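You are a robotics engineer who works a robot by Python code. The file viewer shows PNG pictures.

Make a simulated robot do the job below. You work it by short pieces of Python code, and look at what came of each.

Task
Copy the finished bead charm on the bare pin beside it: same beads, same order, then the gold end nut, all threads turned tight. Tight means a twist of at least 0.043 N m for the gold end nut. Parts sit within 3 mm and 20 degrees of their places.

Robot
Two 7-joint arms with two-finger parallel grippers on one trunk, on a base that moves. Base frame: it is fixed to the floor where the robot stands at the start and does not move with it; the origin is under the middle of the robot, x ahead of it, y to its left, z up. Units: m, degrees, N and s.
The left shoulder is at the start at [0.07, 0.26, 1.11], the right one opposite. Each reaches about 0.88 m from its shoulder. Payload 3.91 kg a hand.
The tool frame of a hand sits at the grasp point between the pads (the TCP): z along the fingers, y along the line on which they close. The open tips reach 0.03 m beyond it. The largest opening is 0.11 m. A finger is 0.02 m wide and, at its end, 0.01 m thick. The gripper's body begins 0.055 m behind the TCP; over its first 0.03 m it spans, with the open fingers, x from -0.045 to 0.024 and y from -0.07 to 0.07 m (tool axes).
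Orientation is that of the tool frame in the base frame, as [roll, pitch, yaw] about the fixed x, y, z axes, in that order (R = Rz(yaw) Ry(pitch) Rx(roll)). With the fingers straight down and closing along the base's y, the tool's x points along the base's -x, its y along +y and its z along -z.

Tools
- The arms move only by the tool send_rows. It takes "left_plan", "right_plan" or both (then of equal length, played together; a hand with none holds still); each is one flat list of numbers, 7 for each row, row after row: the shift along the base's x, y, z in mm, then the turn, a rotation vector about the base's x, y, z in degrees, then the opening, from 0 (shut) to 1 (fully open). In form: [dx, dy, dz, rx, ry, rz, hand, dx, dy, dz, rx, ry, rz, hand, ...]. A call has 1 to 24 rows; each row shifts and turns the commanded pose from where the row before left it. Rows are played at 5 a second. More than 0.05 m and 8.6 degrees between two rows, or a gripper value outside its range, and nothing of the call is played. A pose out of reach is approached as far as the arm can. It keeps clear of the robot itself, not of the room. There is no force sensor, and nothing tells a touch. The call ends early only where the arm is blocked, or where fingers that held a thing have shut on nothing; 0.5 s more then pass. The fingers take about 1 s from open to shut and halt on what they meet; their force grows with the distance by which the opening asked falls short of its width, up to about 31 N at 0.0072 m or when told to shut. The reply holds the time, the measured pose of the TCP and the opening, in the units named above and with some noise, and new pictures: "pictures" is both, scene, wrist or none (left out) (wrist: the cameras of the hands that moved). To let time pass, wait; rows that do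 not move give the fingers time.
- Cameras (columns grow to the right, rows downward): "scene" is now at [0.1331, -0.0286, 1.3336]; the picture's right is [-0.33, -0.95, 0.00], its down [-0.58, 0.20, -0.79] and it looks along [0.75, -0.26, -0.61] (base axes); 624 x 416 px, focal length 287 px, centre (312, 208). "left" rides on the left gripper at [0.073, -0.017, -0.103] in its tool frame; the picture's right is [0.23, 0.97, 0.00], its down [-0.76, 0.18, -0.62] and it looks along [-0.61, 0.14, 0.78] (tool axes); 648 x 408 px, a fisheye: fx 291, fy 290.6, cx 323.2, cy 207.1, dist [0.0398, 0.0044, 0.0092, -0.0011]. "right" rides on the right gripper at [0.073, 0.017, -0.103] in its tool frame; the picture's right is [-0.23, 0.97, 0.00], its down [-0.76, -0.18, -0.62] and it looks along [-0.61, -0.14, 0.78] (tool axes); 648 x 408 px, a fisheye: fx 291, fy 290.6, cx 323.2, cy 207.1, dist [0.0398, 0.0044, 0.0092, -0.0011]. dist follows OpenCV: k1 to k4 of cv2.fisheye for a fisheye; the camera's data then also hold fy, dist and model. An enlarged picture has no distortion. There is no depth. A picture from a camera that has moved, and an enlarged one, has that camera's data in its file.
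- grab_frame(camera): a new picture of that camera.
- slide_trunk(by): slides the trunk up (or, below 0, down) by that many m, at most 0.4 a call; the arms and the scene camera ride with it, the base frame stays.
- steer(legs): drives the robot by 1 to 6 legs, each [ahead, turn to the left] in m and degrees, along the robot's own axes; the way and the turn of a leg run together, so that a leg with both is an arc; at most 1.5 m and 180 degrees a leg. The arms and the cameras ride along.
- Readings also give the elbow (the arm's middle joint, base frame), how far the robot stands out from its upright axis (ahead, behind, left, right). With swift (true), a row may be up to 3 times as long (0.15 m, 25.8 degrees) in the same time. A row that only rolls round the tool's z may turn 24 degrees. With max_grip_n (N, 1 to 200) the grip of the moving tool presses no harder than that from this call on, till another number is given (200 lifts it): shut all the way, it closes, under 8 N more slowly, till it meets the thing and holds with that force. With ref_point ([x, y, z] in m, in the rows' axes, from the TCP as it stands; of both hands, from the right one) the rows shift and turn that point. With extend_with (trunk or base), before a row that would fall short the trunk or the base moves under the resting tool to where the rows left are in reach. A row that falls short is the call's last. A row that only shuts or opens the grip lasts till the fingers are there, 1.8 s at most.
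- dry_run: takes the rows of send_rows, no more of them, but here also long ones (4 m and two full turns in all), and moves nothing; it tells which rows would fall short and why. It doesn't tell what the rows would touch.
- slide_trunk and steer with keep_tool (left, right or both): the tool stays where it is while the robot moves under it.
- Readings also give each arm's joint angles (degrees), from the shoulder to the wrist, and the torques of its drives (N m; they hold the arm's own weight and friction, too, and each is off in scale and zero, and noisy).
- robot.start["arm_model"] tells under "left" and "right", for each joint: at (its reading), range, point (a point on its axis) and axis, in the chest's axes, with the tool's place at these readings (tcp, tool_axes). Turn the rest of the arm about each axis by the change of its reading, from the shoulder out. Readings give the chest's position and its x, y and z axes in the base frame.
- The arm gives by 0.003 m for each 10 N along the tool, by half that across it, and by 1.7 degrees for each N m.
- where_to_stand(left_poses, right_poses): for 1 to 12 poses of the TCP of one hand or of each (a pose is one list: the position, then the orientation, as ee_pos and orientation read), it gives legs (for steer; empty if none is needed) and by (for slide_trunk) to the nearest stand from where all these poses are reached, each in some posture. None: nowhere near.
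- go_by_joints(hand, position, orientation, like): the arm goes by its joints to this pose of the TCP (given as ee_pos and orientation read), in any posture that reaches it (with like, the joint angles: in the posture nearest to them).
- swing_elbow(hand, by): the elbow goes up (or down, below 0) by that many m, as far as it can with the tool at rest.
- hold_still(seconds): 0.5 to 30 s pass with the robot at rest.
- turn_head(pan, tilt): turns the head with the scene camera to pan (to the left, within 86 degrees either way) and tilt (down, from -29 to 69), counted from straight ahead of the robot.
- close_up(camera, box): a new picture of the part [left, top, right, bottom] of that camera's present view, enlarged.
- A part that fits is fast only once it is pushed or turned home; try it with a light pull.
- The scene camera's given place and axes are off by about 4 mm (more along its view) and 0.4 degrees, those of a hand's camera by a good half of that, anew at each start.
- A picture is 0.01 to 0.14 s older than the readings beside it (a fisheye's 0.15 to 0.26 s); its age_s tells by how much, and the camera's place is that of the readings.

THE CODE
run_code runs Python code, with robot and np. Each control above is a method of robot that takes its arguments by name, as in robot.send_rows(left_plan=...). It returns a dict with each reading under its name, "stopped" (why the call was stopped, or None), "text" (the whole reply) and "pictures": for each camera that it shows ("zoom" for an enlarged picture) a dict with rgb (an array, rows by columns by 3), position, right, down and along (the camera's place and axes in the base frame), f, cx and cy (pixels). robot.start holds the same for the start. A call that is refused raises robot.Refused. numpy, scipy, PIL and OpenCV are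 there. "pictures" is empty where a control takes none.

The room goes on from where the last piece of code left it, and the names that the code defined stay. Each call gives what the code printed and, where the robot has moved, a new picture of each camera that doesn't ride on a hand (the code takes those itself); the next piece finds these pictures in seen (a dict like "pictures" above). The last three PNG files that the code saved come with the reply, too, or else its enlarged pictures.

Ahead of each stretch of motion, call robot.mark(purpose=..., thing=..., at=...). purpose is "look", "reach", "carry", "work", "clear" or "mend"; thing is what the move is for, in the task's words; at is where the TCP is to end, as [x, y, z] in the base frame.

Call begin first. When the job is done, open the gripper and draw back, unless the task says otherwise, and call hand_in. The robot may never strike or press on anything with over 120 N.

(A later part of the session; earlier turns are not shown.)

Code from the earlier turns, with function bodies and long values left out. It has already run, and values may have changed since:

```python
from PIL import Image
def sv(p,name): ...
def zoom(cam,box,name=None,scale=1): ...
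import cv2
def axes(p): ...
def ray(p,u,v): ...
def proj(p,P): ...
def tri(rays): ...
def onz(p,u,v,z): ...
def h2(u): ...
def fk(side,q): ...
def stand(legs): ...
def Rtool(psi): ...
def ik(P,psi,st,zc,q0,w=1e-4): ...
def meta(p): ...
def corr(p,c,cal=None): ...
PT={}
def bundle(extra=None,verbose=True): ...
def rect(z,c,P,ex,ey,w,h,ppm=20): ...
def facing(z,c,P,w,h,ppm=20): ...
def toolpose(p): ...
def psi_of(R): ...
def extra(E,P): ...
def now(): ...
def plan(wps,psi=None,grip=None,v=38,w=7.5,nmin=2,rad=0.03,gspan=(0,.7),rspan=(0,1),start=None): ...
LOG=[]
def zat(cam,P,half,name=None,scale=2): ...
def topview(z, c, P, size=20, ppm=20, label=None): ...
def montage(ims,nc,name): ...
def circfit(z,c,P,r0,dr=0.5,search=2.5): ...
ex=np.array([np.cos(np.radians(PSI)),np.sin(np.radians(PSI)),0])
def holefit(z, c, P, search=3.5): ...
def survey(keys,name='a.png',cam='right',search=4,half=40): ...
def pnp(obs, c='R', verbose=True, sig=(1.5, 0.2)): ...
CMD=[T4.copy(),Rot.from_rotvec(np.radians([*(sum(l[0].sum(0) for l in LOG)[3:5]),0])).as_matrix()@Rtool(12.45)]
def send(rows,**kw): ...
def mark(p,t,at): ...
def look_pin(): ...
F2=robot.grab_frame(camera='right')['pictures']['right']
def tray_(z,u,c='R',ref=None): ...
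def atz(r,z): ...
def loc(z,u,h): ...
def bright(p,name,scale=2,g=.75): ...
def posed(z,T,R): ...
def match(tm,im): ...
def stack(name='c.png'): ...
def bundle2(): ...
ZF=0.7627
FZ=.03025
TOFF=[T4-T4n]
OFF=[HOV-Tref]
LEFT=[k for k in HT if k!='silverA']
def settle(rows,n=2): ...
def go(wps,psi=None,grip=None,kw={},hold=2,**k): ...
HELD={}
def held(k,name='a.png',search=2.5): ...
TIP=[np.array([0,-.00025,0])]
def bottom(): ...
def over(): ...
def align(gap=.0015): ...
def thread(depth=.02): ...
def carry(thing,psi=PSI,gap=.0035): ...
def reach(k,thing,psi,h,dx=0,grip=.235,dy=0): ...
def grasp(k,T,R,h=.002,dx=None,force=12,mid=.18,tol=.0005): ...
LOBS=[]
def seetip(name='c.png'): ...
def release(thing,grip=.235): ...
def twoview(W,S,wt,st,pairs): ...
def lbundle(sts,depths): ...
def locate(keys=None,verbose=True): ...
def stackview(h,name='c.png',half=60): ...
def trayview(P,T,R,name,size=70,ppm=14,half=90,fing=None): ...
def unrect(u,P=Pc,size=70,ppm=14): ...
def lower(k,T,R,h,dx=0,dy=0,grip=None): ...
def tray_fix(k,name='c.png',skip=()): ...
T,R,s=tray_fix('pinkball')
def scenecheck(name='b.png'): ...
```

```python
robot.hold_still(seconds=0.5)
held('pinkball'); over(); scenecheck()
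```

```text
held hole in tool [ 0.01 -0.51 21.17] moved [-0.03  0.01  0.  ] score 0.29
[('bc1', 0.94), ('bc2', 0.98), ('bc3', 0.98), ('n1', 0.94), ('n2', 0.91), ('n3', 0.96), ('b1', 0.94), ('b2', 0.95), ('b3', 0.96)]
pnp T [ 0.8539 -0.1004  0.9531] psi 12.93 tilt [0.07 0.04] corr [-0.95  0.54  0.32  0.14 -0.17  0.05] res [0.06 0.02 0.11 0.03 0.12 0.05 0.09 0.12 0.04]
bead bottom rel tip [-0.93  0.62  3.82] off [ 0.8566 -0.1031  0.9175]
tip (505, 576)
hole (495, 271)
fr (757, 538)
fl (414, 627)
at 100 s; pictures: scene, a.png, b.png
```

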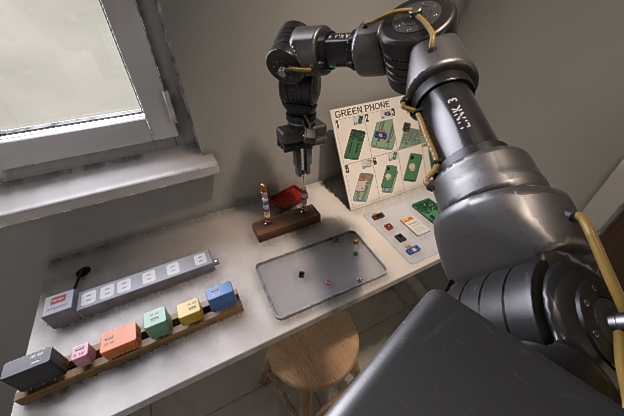

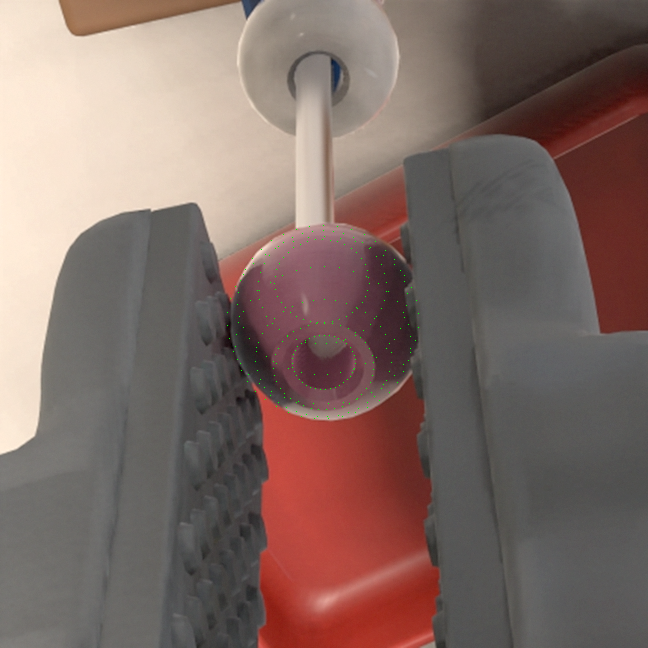

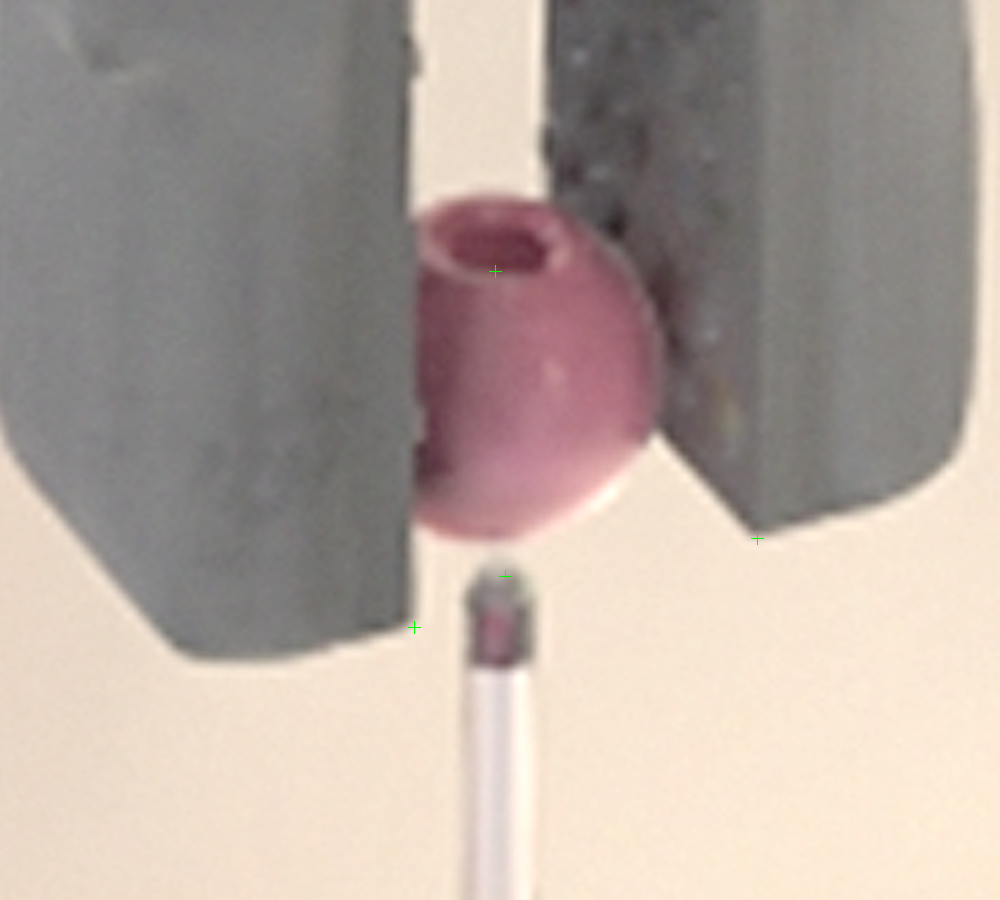

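```python
HELD['b']=HELD['b']+[.00083,.0002,-.00145]
send(settle([[1.4,-.3,-1,0,0,0,0],[.8,-.2,-1,0,0,0,0],[0,0,-1.5,0,0,0,0],[0,0,-2.5,0,0,0,0],[0,0,-3,0,0,0,0],[0,0,-4,0,0,0,0],[0,0,-6,0,0,0,0],[0,0,-6,0,0,0,0]]))
over(); T,R=now(); bright(zat('right',T+R@HELD['b'],45),'a.png',1); bright(zat('scene',PT['tip']+[0,0,.005],18),'b.png',1)
```

```text
rows 10 stop None t 101.6 CMD [ 0.8577 -0.1027  0.9289] 12.6 cam-cmd [ 0.8  1.3 -0.2] psi 12.90 tilt [-0.11 -0.14] ee-cmd [-0.4  1.  -1.3] gap 0.0134 
   q [117.6, 41.8, -131.7, 71.7, -75.1, 26.2, 132.1] tq [15.35, -3.58, 7.67, -4.08, 0.08, 0.12, 0.07] chest z 1.1105
[('bc1', 0.9), ('bc2', 0.98), ('bc3', 0.97), ('n1', 0.86), ('n2', 0.71), ('n3', 0.85), ('b1', 0.95), ('b2', 0.85), ('b3', 0.93)]
pnp T [ 0.8577 -0.1006  0.9291] psi 12.98 tilt [0.13 0.12] corr [-0.72  0.83  0.46  0.26 -0.24  0.07] res [0.06 0.04 0.14 0.04 0.1  0.03 0.2  0.2  0.17]
bead bottom rel tip [  0.68   0.46 -19.59] off [ 0.8564 -0.1034  0.9173]
at 102 s; pictures: scene, a.png, b.png
```

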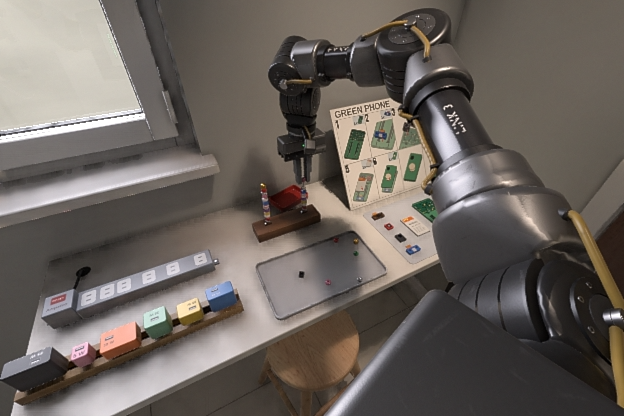

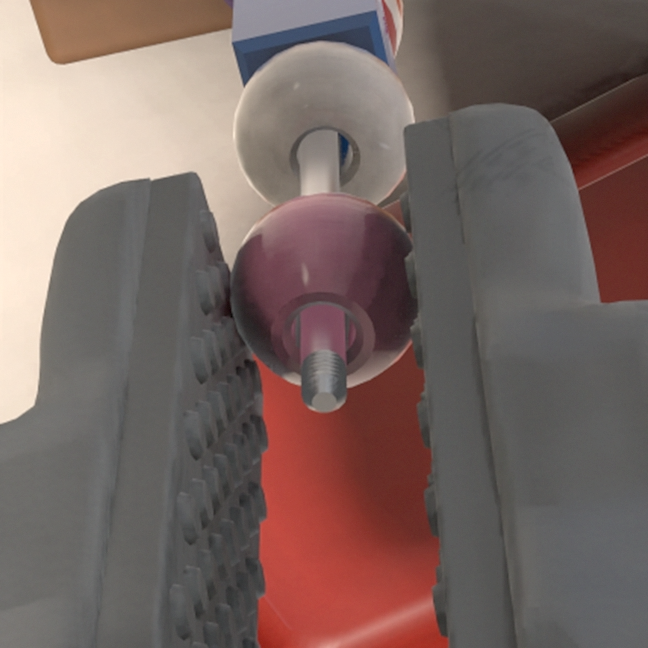

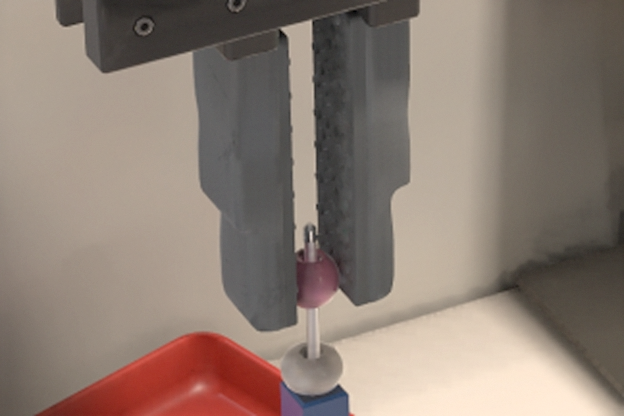

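```python
release('pink ball bead',.215)
TOFF[0]=np.array([0.0008,-.0020,.0025])
_go=go
def go(wps,psi=None,grip=None,kw={},hold=3,**k): return _go(wps,psi,grip,kw,hold,**k)
reach('silverB','silver spacer bead',11,.016,dx=.0025,grip=.215)
T,R,s=tray_fix('silverB')
z=trayview(np.r_[PT['silverB'][:2],.770],T,R,'a.png',60,12,fing=(PT['silverB']+ex*.0025,11,.024))
```

```text
rows 1 stop None t 102.4 CMD [ 0.8577 -0.1027  0.9289] 12.6 cam-cmd [ 1.   1.3 -0.4] psi 12.89 tilt [-0.13 -0.14] ee-cmd [-0.2  0.9 -1.6] gap 0.0231 
   q [117.5, 41.8, -131.7, 71.6, -75.1, 26.2, 132.1] tq [15.01, -4.3, 7.55, -4.05, 0.05, 0.1, 0.11] chest z 1.1105
tip now [ 0.16 -0.21  0.  ] 0.83
rows 16 stop None t 105.7 CMD [ 0.6158 -0.1796  0.8115] 11.0 cam-cmd [-0.1  1.6 -1.3] psi 11.43 tilt [0.02 0.05] ee-cmd [-0.1  0.2 -0.2] gap 0.0231 
   q [116.8, 70.6, -133.3, 134.8, -71.2, -6.2, 167.7] tq [8.08, -4.55, 7.81, 1.11, 0.0, 0.13, 0.1] chest z 1.1102
   silverB [0.44 1.04] 0.48
   pinkflat [0.6  0.91] 0.99
   black [0.78 0.95] 1.1
   redB [ 1.55 -0.68] 0.03
   green [-0.21  0.37] 0.11
pnp T [ 0.6152 -0.179   0.8103] psi 11.52 tilt [-0.   -0.02] corr [-0.52 -0.96  0.17 -0.06  0.03  0.09] res [0.04 0.03 0.03]
cmd-map [ 0.58 -0.65  1.15] bead in tool [ 2.44  1.4  42.09] tips above floor 17.35
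at 106 s; pictures: scene, b.png, c.png, a.png
```

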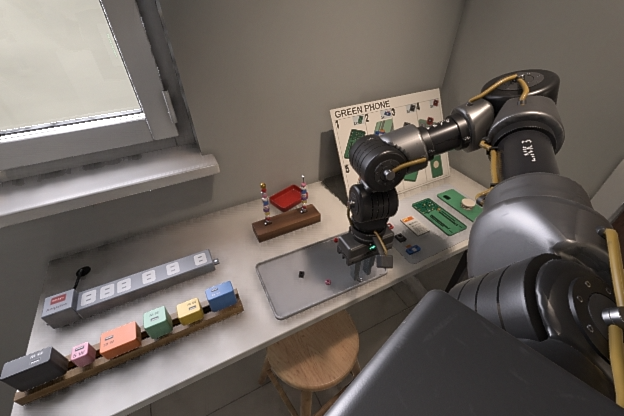

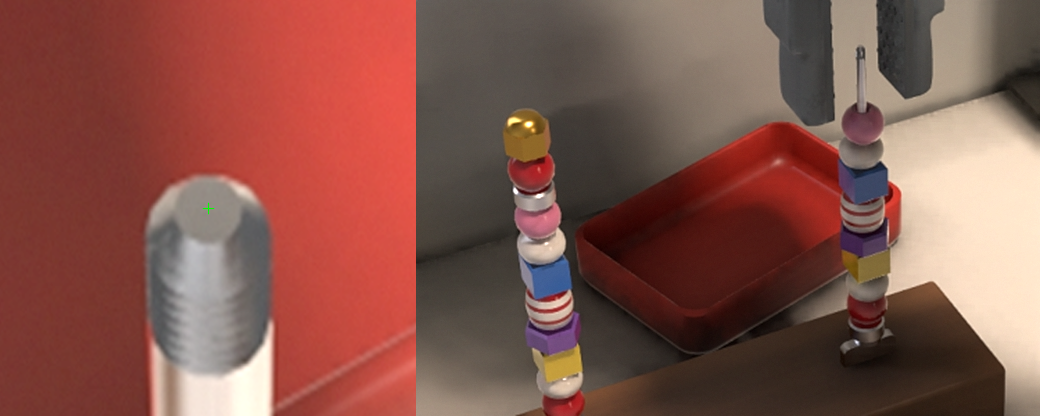

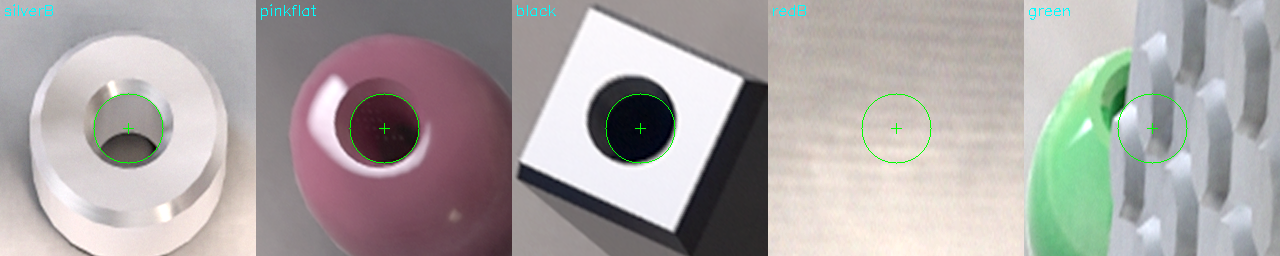

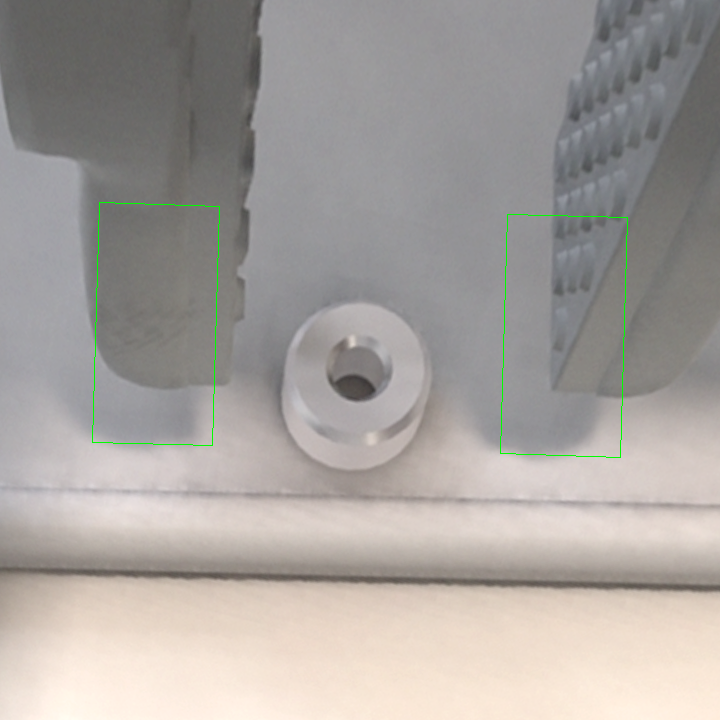

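```python
T,R=lower('silverB',T,R,.0016,dx=.0022)
h=T[2]-FZ-ZF
grasp('silverB',T,R,h=None if h<.0022 else .0015,tol=.0012 if h<.0022 else .0005)
OFF[0]=np.array([.8560,-.1029,.9176])
carry('silver spacer bead')
scenecheck()
```

```text
rows 5 stop None t 106.8 CMD [ 0.6153 -0.1783  0.7957] 11.0 cam-cmd [-0.8  2.  -1.4] psi 10.97 tilt [ 0.08 -0.12] ee-cmd [-0.5  1.5 -0.4] gap 0.0231 
   q [111.1, 70.4, -130.4, 133.7, -70.4, -8.7, 167.6] tq [7.61, -3.24, 7.39, 0.91, 0.13, 0.02, 0.06] chest z 1.1104
   silverB [0.32 1.04] 0.68
   pinkflat [0.54 0.95] 0.99
   black [-4.76 -0.51] 0.12
   redB [-4.11  0.79] 0.03
   green [-3.79 -4.24] 0.08
pnp T [ 0.6141 -0.1773  0.7945] psi 11.06 tilt [ 0.08 -0.16] corr [-0.44 -0.99  0.14 -0.05  0.01  0.08] res [0.04 0.04]
cmd-map [ 1.2  -0.99  1.25] bead in tool [ 1.68 -0.41 26.25] tips above floor 1.5
rows 1 stop None t 108.0 CMD [ 0.6153 -0.1783  0.7957] 11.0 cam-cmd [ 0.5  1.7 -1.1] psi 11.02 tilt [-0.09 -0.09] ee-cmd [ 0.2 -0.3 -0.5] gap 0.0119 
   q [111.1, 70.5, -130.3, 133.6, -70.5, -8.6, 167.4] tq [8.06, -3.64, 7.79, 1.62, 0.05, 0.13, 0.1] chest z 1.1104
held hole in tool [ 1.76 -0.07 26.25] moved [ 0.08 -0.06  0.  ] score 0.66
rows 17 stop None t 111.5 CMD [ 0.8576 -0.1027  0.9527] 12.6 cam-cmd [ 0.1  2.4 -0.9] psi 12.51 tilt [-0.08 -0.02] ee-cmd [-1.9  2.9 -0.1] gap 0.0119 
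   q [121.2, 40.4, -135.1, 71.6, -75.1, 29.4, 132.4] tq [15.3, -4.24, 7.71, -4.15, 0.01, 0.05, 0.11] chest z 1.1109
held hole in tool [ 1.8  -0.06 26.25] moved [0.04 0.01 0.  ] score 0.69
[('bc1', 0.93), ('bc2', 0.99), ('bc3', 0.98), ('n1', 0.94), ('n2', 0.93), ('n3', 0.95), ('b1', 0.95), ('b2', 0.96), ('b3', 0.96)]
pnp T [ 0.8573 -0.0994  0.9523] psi 12.56 tilt [0.2  0.06] corr [-0.45  0.84  0.5   0.08 -0.27  0.05] res [0.04 0.04 0.1  0.08 0.12 0.07 0.19 0.08 0.06]
bead bottom rel tip [-0.38  0.88  3.99] off [ 0.8564 -0.1037  0.9171]
tip (505, 576)
hole (486, 387)
fr (721, 528)
fl (411, 607)
at 112 s; pictures: scene, c.png, a.png, b.png
```

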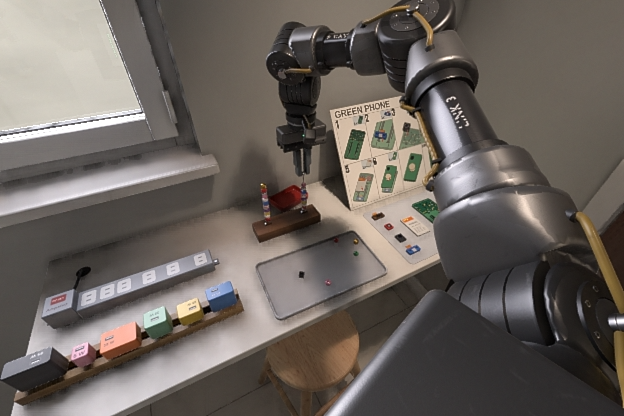

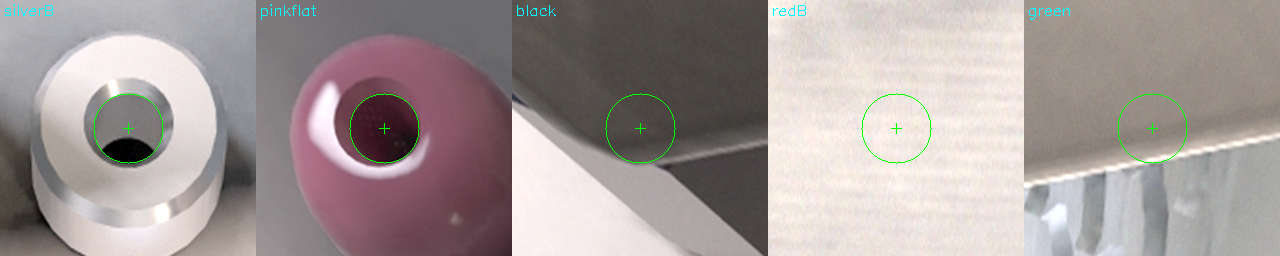

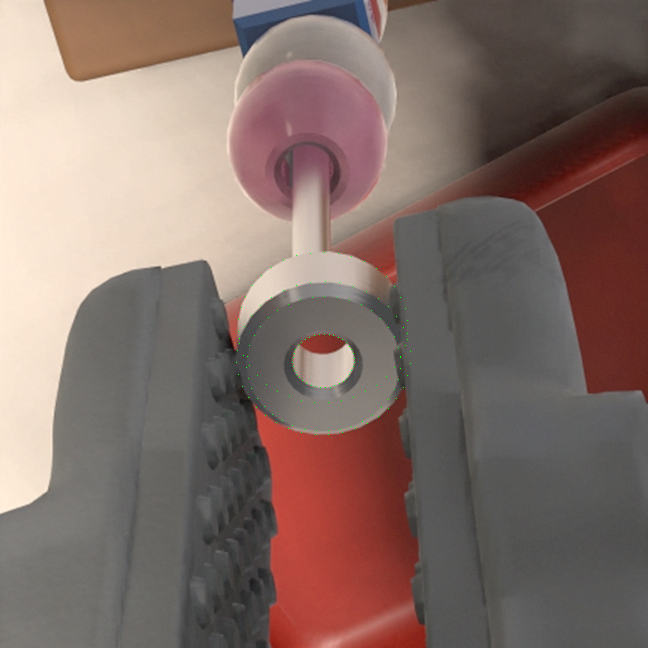

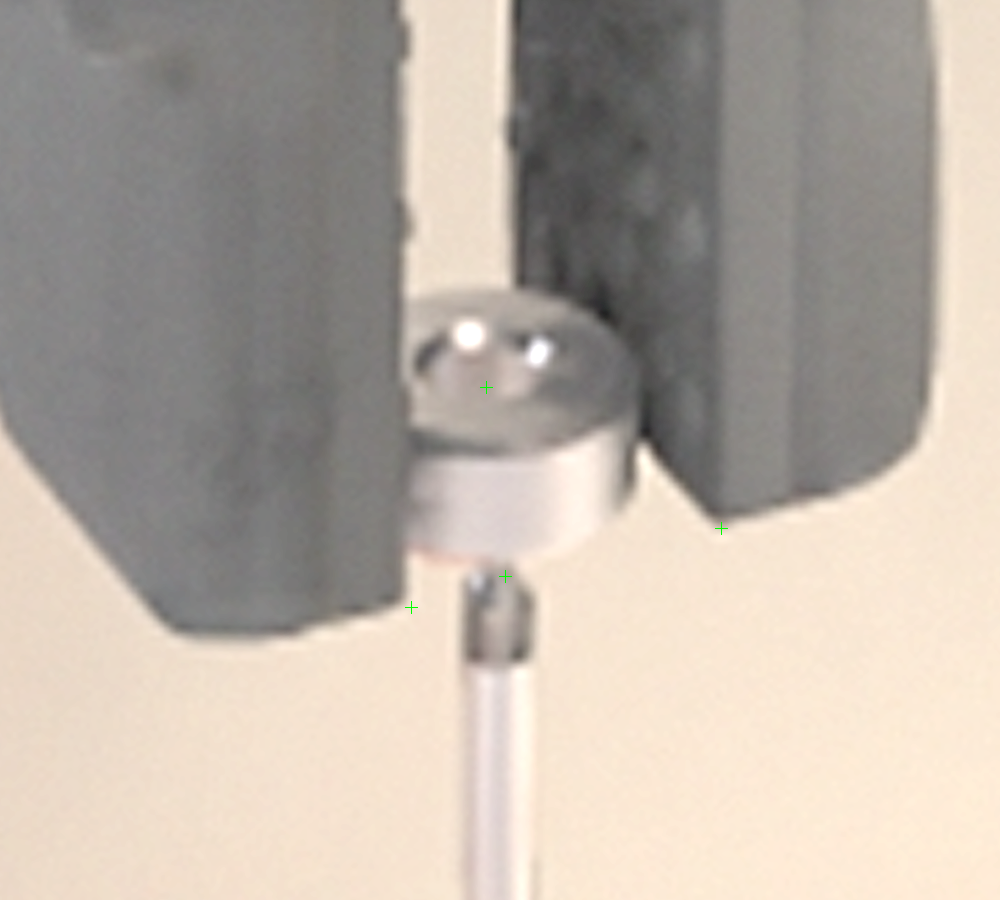

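```python
HELD['e'][:2]=[-.0004,.0006]
thread(.016)
```

```text
rows 7 stop None t 113.0 CMD [ 0.858  -0.1033  0.9328] 12.6 cam-cmd [ 0.9  0.5 -1.2] psi 12.99 tilt [-0.03 -0.06] ee-cmd [ 1.6  1.8 -1. ] gap 0.0119 
   q [118.9, 41.2, -134.5, 71.9, -73.5, 27.8, 132.6] tq [14.74, -4.61, 7.33, -4.67, 0.09, 0.17, 0.06] chest z 1.1109
[('bc1', 0.93), ('bc2', 0.97), ('bc3', 0.97), ('n1', 0.86), ('n2', 0.71), ('n3', 0.84), ('b1', 0.95), ('b2', 0.85), ('b3', 0.91)]
pnp T [ 0.8589 -0.1029  0.9318] psi 12.51 tilt [0.22 0.13] corr [ 0.01 -0.13  0.25  0.19 -0.25 -0.49] res [0.06 0.04 0.16 0.08 0.17 0.15 0.18 0.21 0.18]
bead bottom rel tip [  0.49  -0.66 -16.25] off [ 0.856  -0.1028  0.9174]
at 113 s; pictures: scene, a.png, b.png
```

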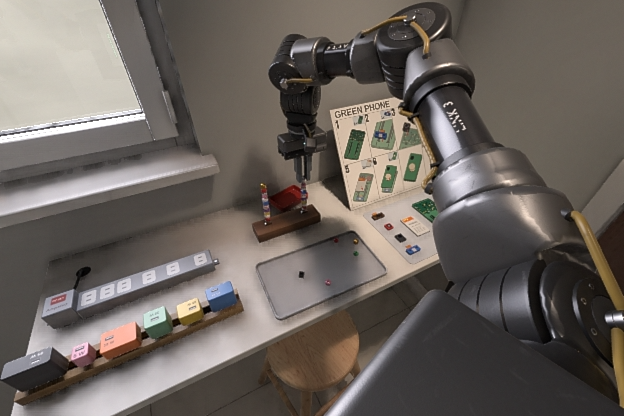

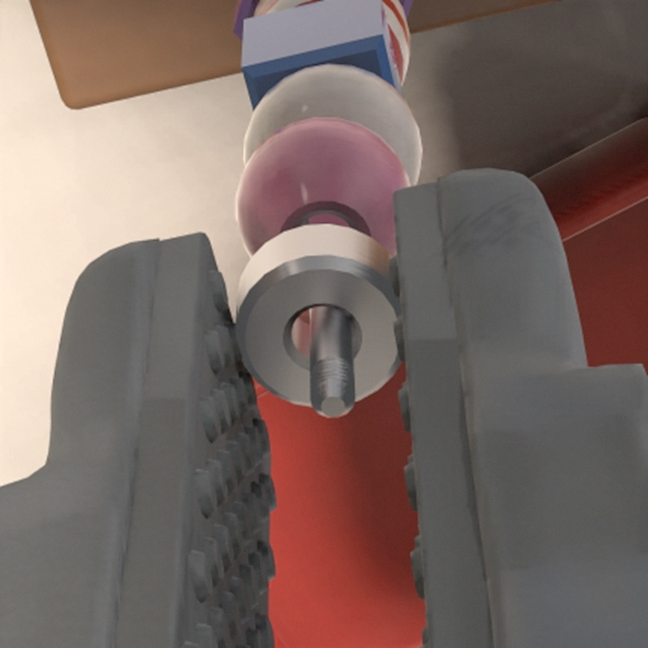

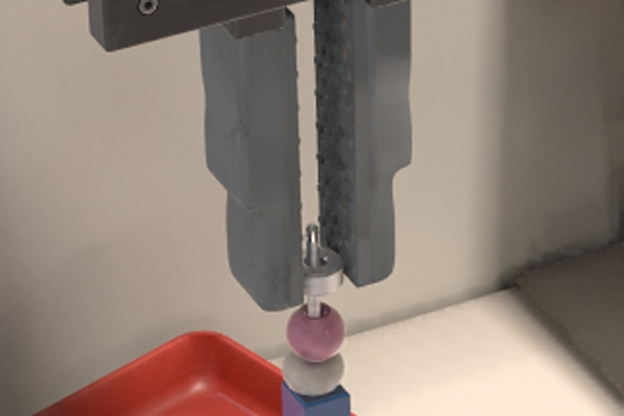

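```python
release('silver spacer bead',.235)
TOFF[0]=np.array([0.0009,-.0016,.0016])
reach('redB','red ball bead',12.6,.003,dx=-.0035)
T,R,s=tray_fix('redB')
bright(zat('right',PT['redB'],70),'a.png',1)
```

```text
rows 1 stop None t 113.8 CMD [ 0.858  -0.1033  0.9328] 12.6 cam-cmd [ 0.8  0.7 -0.7] psi 13.00 tilt [-0.06 -0.07] ee-cmd [ 1.5  2.  -0.6] gap 0.0261 
   q [119.0, 41.2, -134.4, 71.9, -73.5, 27.8, 132.6] tq [14.98, -4.93, 7.51, -4.55, 0.03, 0.11, 0.09] chest z 1.1109
tip now [-0.13 -0.27  0.  ] 0.83
rows 12 stop None t 116.3 CMD [ 0.7425 -0.1653  0.7976] 12.6 cam-cmd [ 1.2  1.8 -1.4] psi 13.02 tilt [-0.07 -0.13] ee-cmd [-0.1  0.5 -1.1] gap 0.0261 
   q [105.6, 62.9, -124.7, 104.1, -68.3, 1.9, 145.7] tq [11.15, -2.32, 9.13, 0.1, 0.0, 0.19, 0.1] chest z 1.1131
   black [1.27 1.36] 0.55
   redB [1.98 0.98] 0.56
   green [1.75 0.67] 0.7
pnp T [ 0.7422 -0.1645  0.7955] psi 12.91 tilt [-0.09 -0.12] corr [-1.56 -0.95 -0.65  0.01  0.01 -0.11] res [0.02 0.02 0.02]
cmd-map [ 0.33 -0.83  2.09] bead in tool [-3.16  0.89 21.33] tips above floor 2.51
at 116 s; pictures: scene, b.png, c.png, a.png
```

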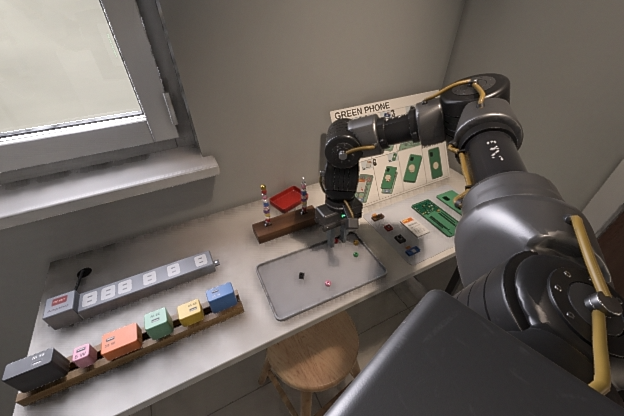

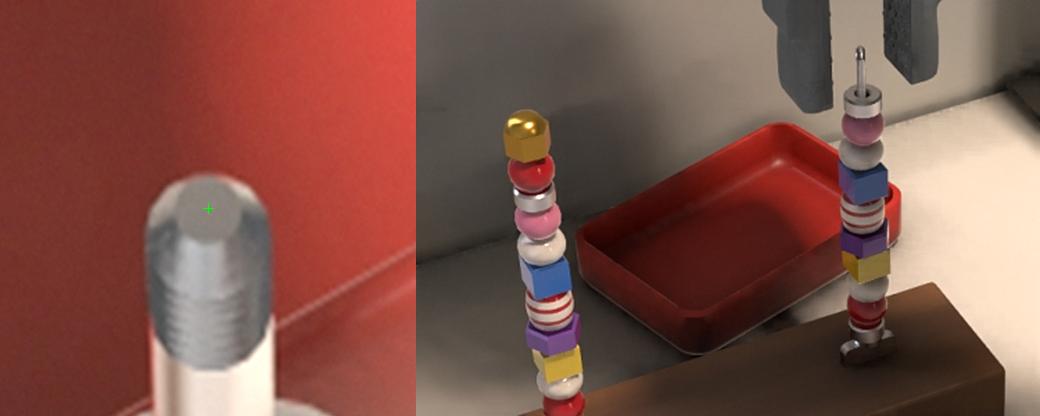

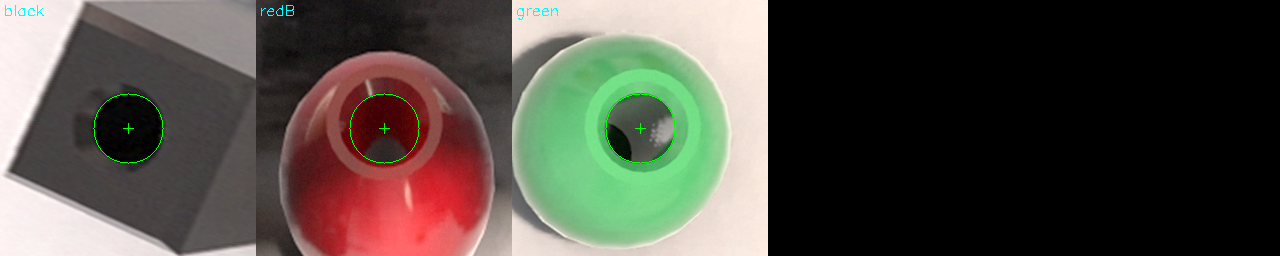

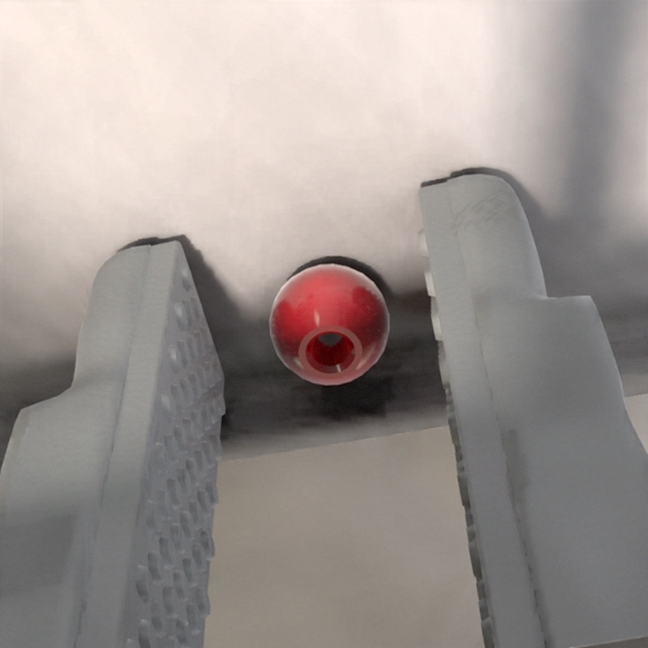

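```python
grasp('redB',T,R,h=None)
carry('red ball bead')
scenecheck()
```

```text
rows 3 stop None t 117.7 CMD [ 0.7423 -0.1645  0.7976] 12.6 cam-cmd [-0.1  0.7 -2.2] psi 12.97 tilt [-0.16 -0.06] ee-cmd [ 0.   2.4 -1.6] gap 0.0133 
   q [105.5, 62.8, -124.6, 104.2, -68.4, 2.0, 146.0] tq [11.04, -2.4, 9.57, -0.01, 0.06, 0.03, 0.11] chest z 1.1131
   black [-0.53 -0.61] 0.56
   green [-0.36 -0.31] 0.71
pnp T [ 0.7426 -0.1635  0.7956] psi 12.90 tilt [-0.16 -0.04] corr [ 0.39  0.28  0.18  0.01  0.   -0.07] res [0.02 0.01]
cmd-map [-0.25 -0.96  1.98] bead in tool [-2.58 -0.03 21.45] tips above floor 2.62
held hole in tool [-2.42  0.08 21.45] moved [0.16 0.09 0.  ] score 0.6
rows 14 stop None t 120.6 CMD [ 0.8536 -0.1037  0.9539] 12.6 cam-cmd [ 1.   1.9 -1.7] psi 13.01 tilt [-0.08 -0.08] ee-cmd [1.1 1.  0.5] gap 0.0133 
   q [120.1, 41.6, -131.6, 71.6, -77.8, 27.4, 131.0] tq [14.96, -4.66, 7.76, -3.84, 0.05, 0.07, 0.08] chest z 1.1105
held hole in tool [-2.38  0.07 21.45] moved [ 0.04 -0.01  0.  ] score 0.62
[('bc1', 0.94), ('bc2', 0.98), ('bc3', 0.97), ('n1', 0.94), ('n2', 0.9), ('n3', 0.96), ('b1', 0.95), ('b2', 0.95), ('b3', 0.96)]
pnp T [ 0.8554 -0.1017  0.952 ] psi 12.99 tilt [0.09 0.08] corr [ 0.77  0.09 -0.25  0.16 -0.18 -0.02] res [0.05 0.03 0.11 0.03 0.11 0.06 0.13 0.13 0.05]
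bead bottom rel tip [0.78 0.14 3.25] off [ 0.8552 -0.103   0.9179]
tip (505, 576)
hole (498, 259)
fr (798, 547)
fl (457, 635)
at 121 s; pictures: scene, a.png, b.png
```

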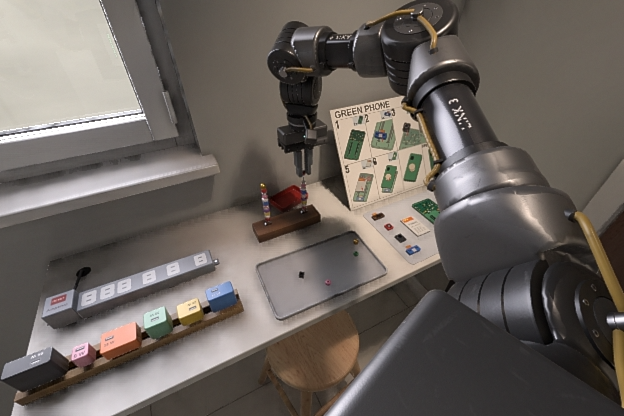

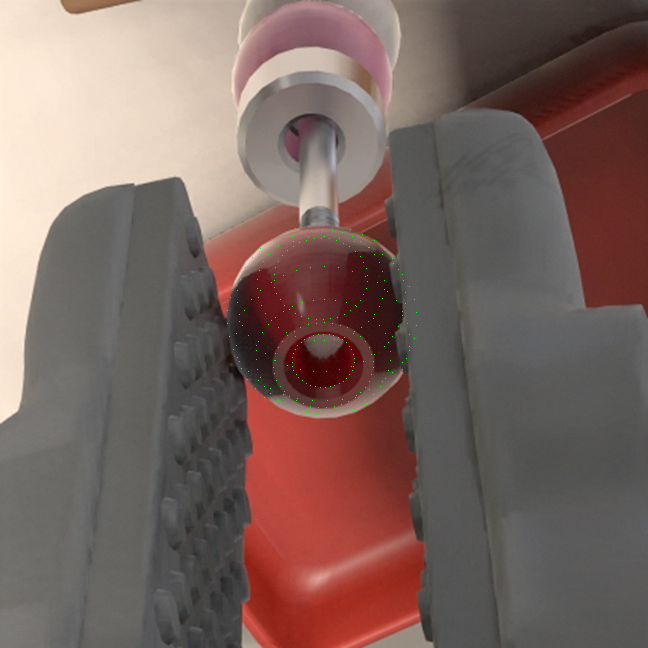

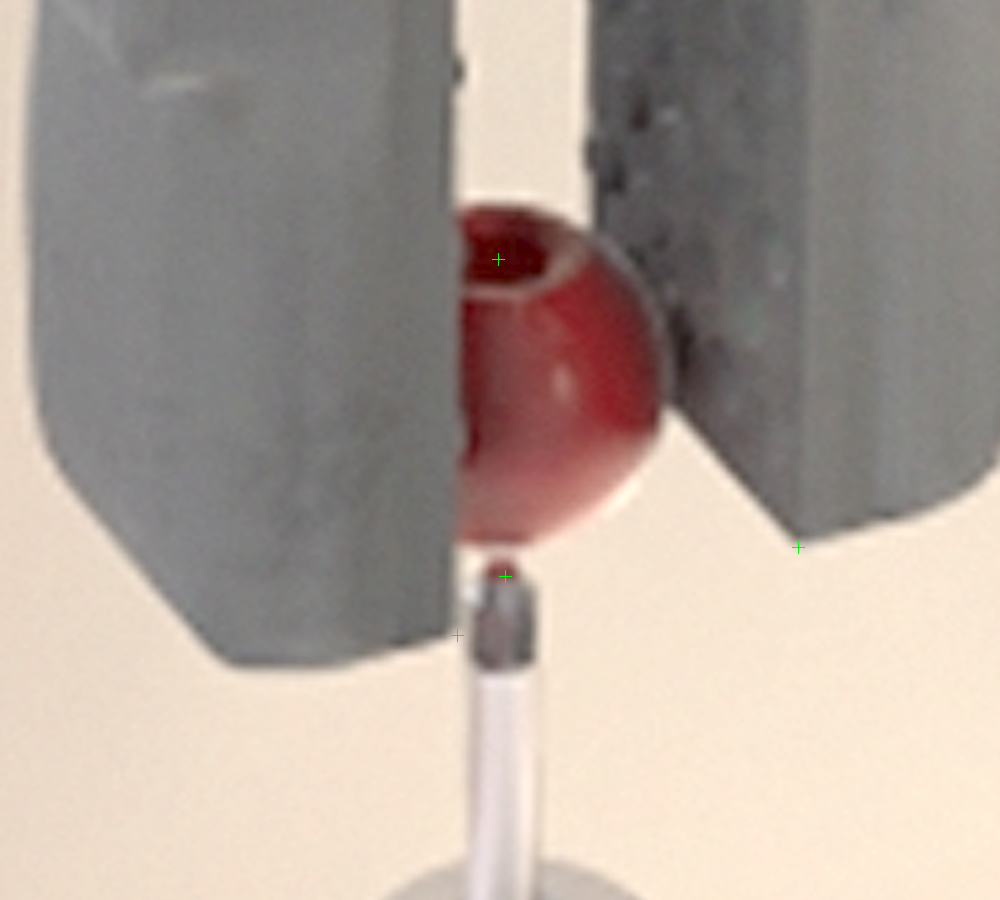

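```python
HELD['e'][:2]*=.55
thread(.0145)
```

```text
rows 7 stop None t 122.1 CMD [ 0.8531 -0.1038  0.9362] 12.6 cam-cmd [ 1.3  2.6 -1.5] psi 13.10 tilt [-0.16 -0.07] ee-cmd [-0.1  3.4 -0.8] gap 0.0133 
   q [118.3, 42.5, -130.9, 72.7, -76.4, 25.8, 132.2] tq [15.2, -4.27, 7.93, -4.06, -0.02, 0.16, 0.07] chest z 1.1105
[('bc1', 0.9), ('bc2', 0.98), ('bc3', 0.97), ('n1', 0.87), ('n2', 0.71), ('n3', 0.9), ('b1', 0.95), ('b2', 0.87), ('b3', 0.93)]
pnp T [ 0.8552 -0.1011  0.9343] psi 13.01 tilt [0.07 0.1 ] corr [ 0.77  0.05 -0.4   0.17 -0.23 -0.09] res [0.05 0.04 0.12 0.06 0.11 0.09 0.11 0.21 0.1 ]
bead bottom rel tip [  0.34   0.03 -14.65] off [ 0.8552 -0.103   0.918 ]
at 122 s; pictures: scene, a.png, b.png
```

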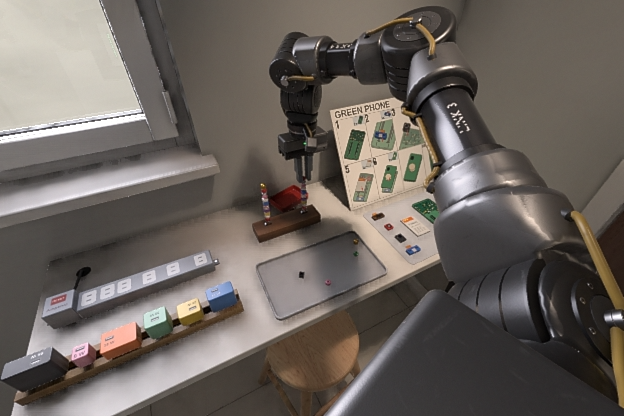

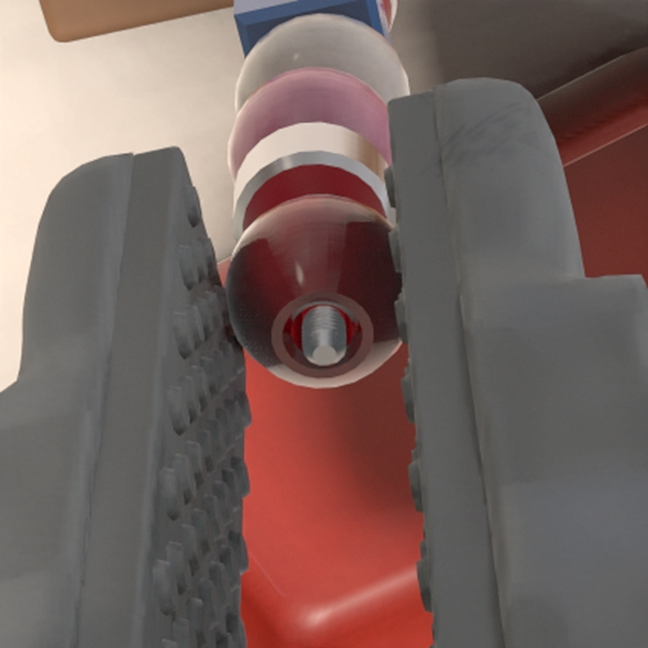

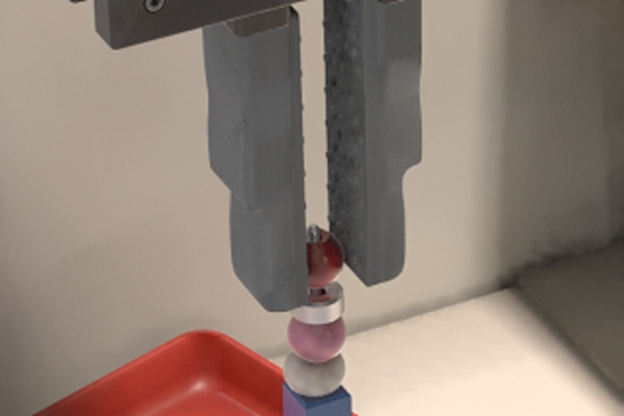

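```python
release('red ball bead',.235)
for u in ((800,388),(1290,300),(505,435)): print('wall',(onz(corr(F2,'R'),*h2(u),.7595)-PT['tip'])@ex)
TOFF[0]=np.array([0.0006,-.0016,.0019])
tg=PT['nut']-Rtool(81.5)@[.002,0,0]; tg[2]=ZF+FZ+.018; tg+=TOFF[0]
mark('reach','gold end nut',[tg[0],tg[1],ZF+FZ+.002])
go([CMD[0]+CMD[1][:,0]*.035+[0,0,.018],np.r_[tg[:2],.87],tg],81.5,.175,rad=.03,rspan=(.15,.9),gspan=(.3,.8),v=34,w=8.4)
s=survey(LEFT,'c.png',search=5)
N1=zat('right',PT['nut'],70); bright(N1,'a.png',2)
```

```text
rows 1 stop None t 122.7 CMD [ 0.8531 -0.1038  0.9362] 12.6 cam-cmd [ 1.4  2.4 -1.5] psi 13.08 tilt [-0.16 -0.05] ee-cmd [-0.   3.2 -0.8] gap 0.0251 
   q [118.3, 42.5, -130.9, 72.6, -76.4, 25.8, 132.1] tq [14.65, -4.51, 7.87, -4.02, 0.05, 0.09, 0.09] chest z 1.1105
tip now [ 0.04 -0.19  0.  ] 0.83
wall 0.16726636177768675
wall 0.1681068035312573
wall 0.161808686495441
rows 16 stop None t 126.0 CMD [ 0.7281 -0.2131  0.8129] 81.5 cam-cmd [ 0.8  2.4 -2.3] psi 81.87 tilt [-0.23 -0.2 ] ee-cmd [ 2.3  0.6 -1. ] gap 0.0213 
   q [114.8, 69.6, -131.3, 107.8, -70.8, 2.7, 73.0] tq [9.83, -5.02, 9.25, -0.41, 0.04, 0.07, 0.12] chest z 1.1087
   pinkflat [2.86 3.32] 0.03
   black [-4.43 -2.82] 0.03
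   green [-0.21 -0.31] 0.73
at 126 s; pictures: scene, b.png, c.png, a.png
```

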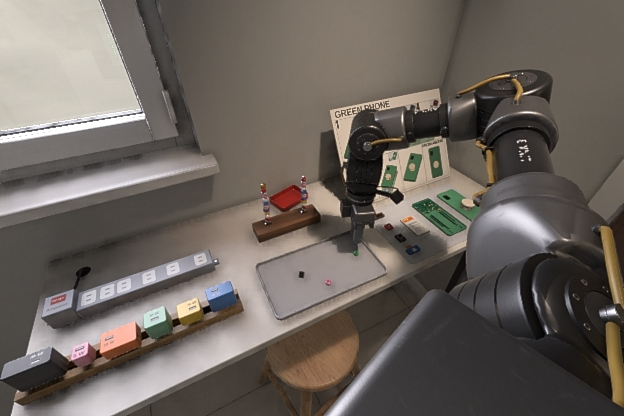

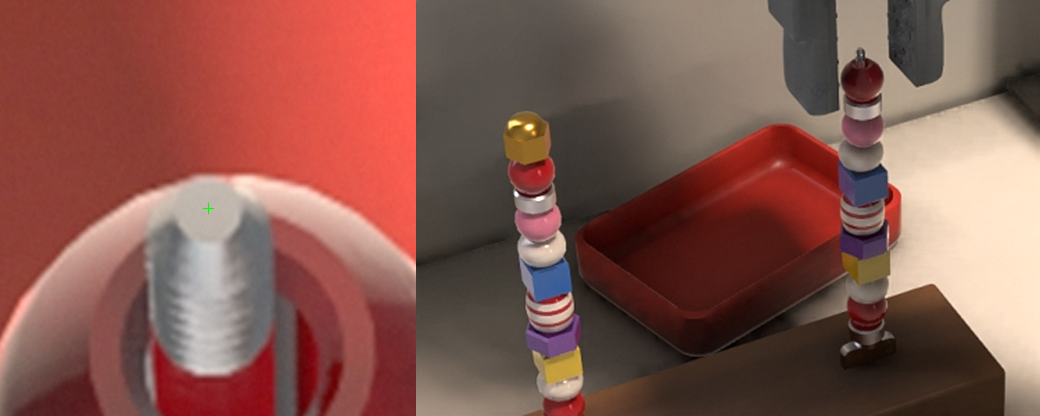

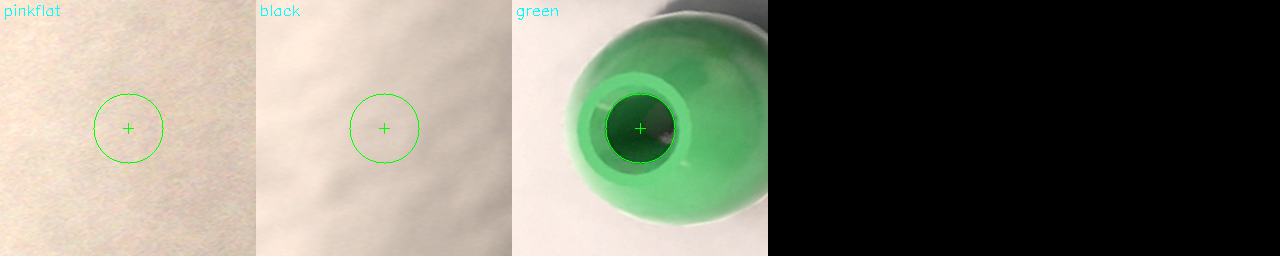

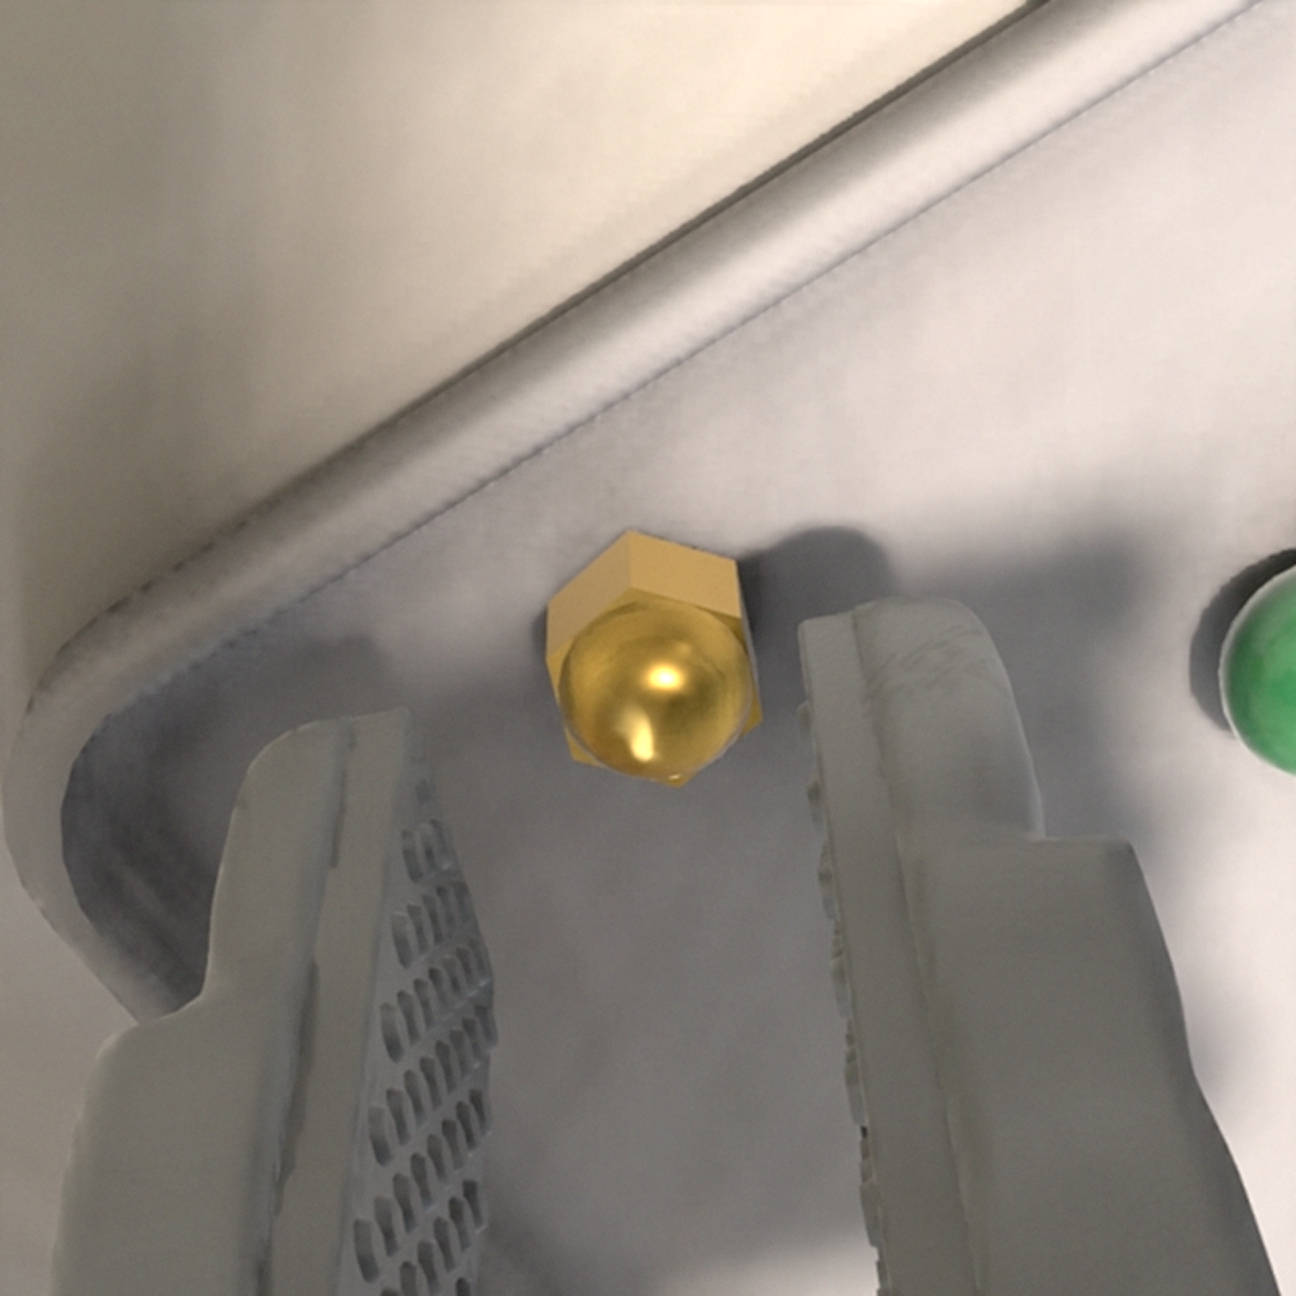

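```python
def nutuv(z,pts):
    zc=corr(z,'R'); P=np.array([onz(zc,*h2(u),PT['nut'][2]) for u in pts]); c=P.mean(0)
    print('r',np.linalg.norm(P-c,axis=1).mean()*1000,'yaw',(np.degrees(np.arctan2(*(P-c)[:,1::-1].T))%60).round(1)); return proj(zc,c)
u=nutuv(N1,[(633,588),(742,618),(762,719),(676,788),(574,760),(547,659)])
T,R=pnp([(N1,u,PT['nut']),(s['green'][0],s['green'][1],PT['green'])])
b=R.T@(PT['nut']-T); print(b*1000,(T[2]-FZ-ZF)*1000,(CMD[0]-T)*1000)
d=R@[b[0]-.0022,b[1],0]; d[2]=ZF+FZ+.0018-T[2]
go([CMD[0]+np.r_[d[:2],d[2]*.3],CMD[0]+d],v=8,grip=.158,gspan=(0,.2))
s=survey(['green'],None,search=5)
N2=zat('right',PT['nut'],60); bright(N2,'a.png',2)
```

```text
r 7.001084319831485 yaw [20.8 21.4 21.9 20.1 22.1 21.1]
pnp T [ 0.7294 -0.2118  0.8122] psi 81.69 tilt [-0.32 -0.18] corr [ 0.47 -1.07  1.65  0.01  0.1  -0.17] res [0.18 0.18]
[ 1.8593  1.7173 41.5204] 19.253252362873674 [-1.3073 -1.3475  0.6467]
rows 6 stop None t 127.3 CMD [ 0.7265 -0.2125  0.7954] 81.5 cam-cmd [-0.2  2.1 -2.4] psi 81.84 tilt [-0.2  -0.16] ee-cmd [-0.2  1.5 -1.9] gap 0.0173 
   q [109.6, 70.0, -127.8, 107.4, -69.9, 0.7, 72.7] tq [9.71, -4.01, 9.05, -0.07, -0.04, 0.05, 0.1] chest z 1.1086
   green [-0.27 -0.6 ] 0.69
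at 127 s; pictures: scene, a.png
```

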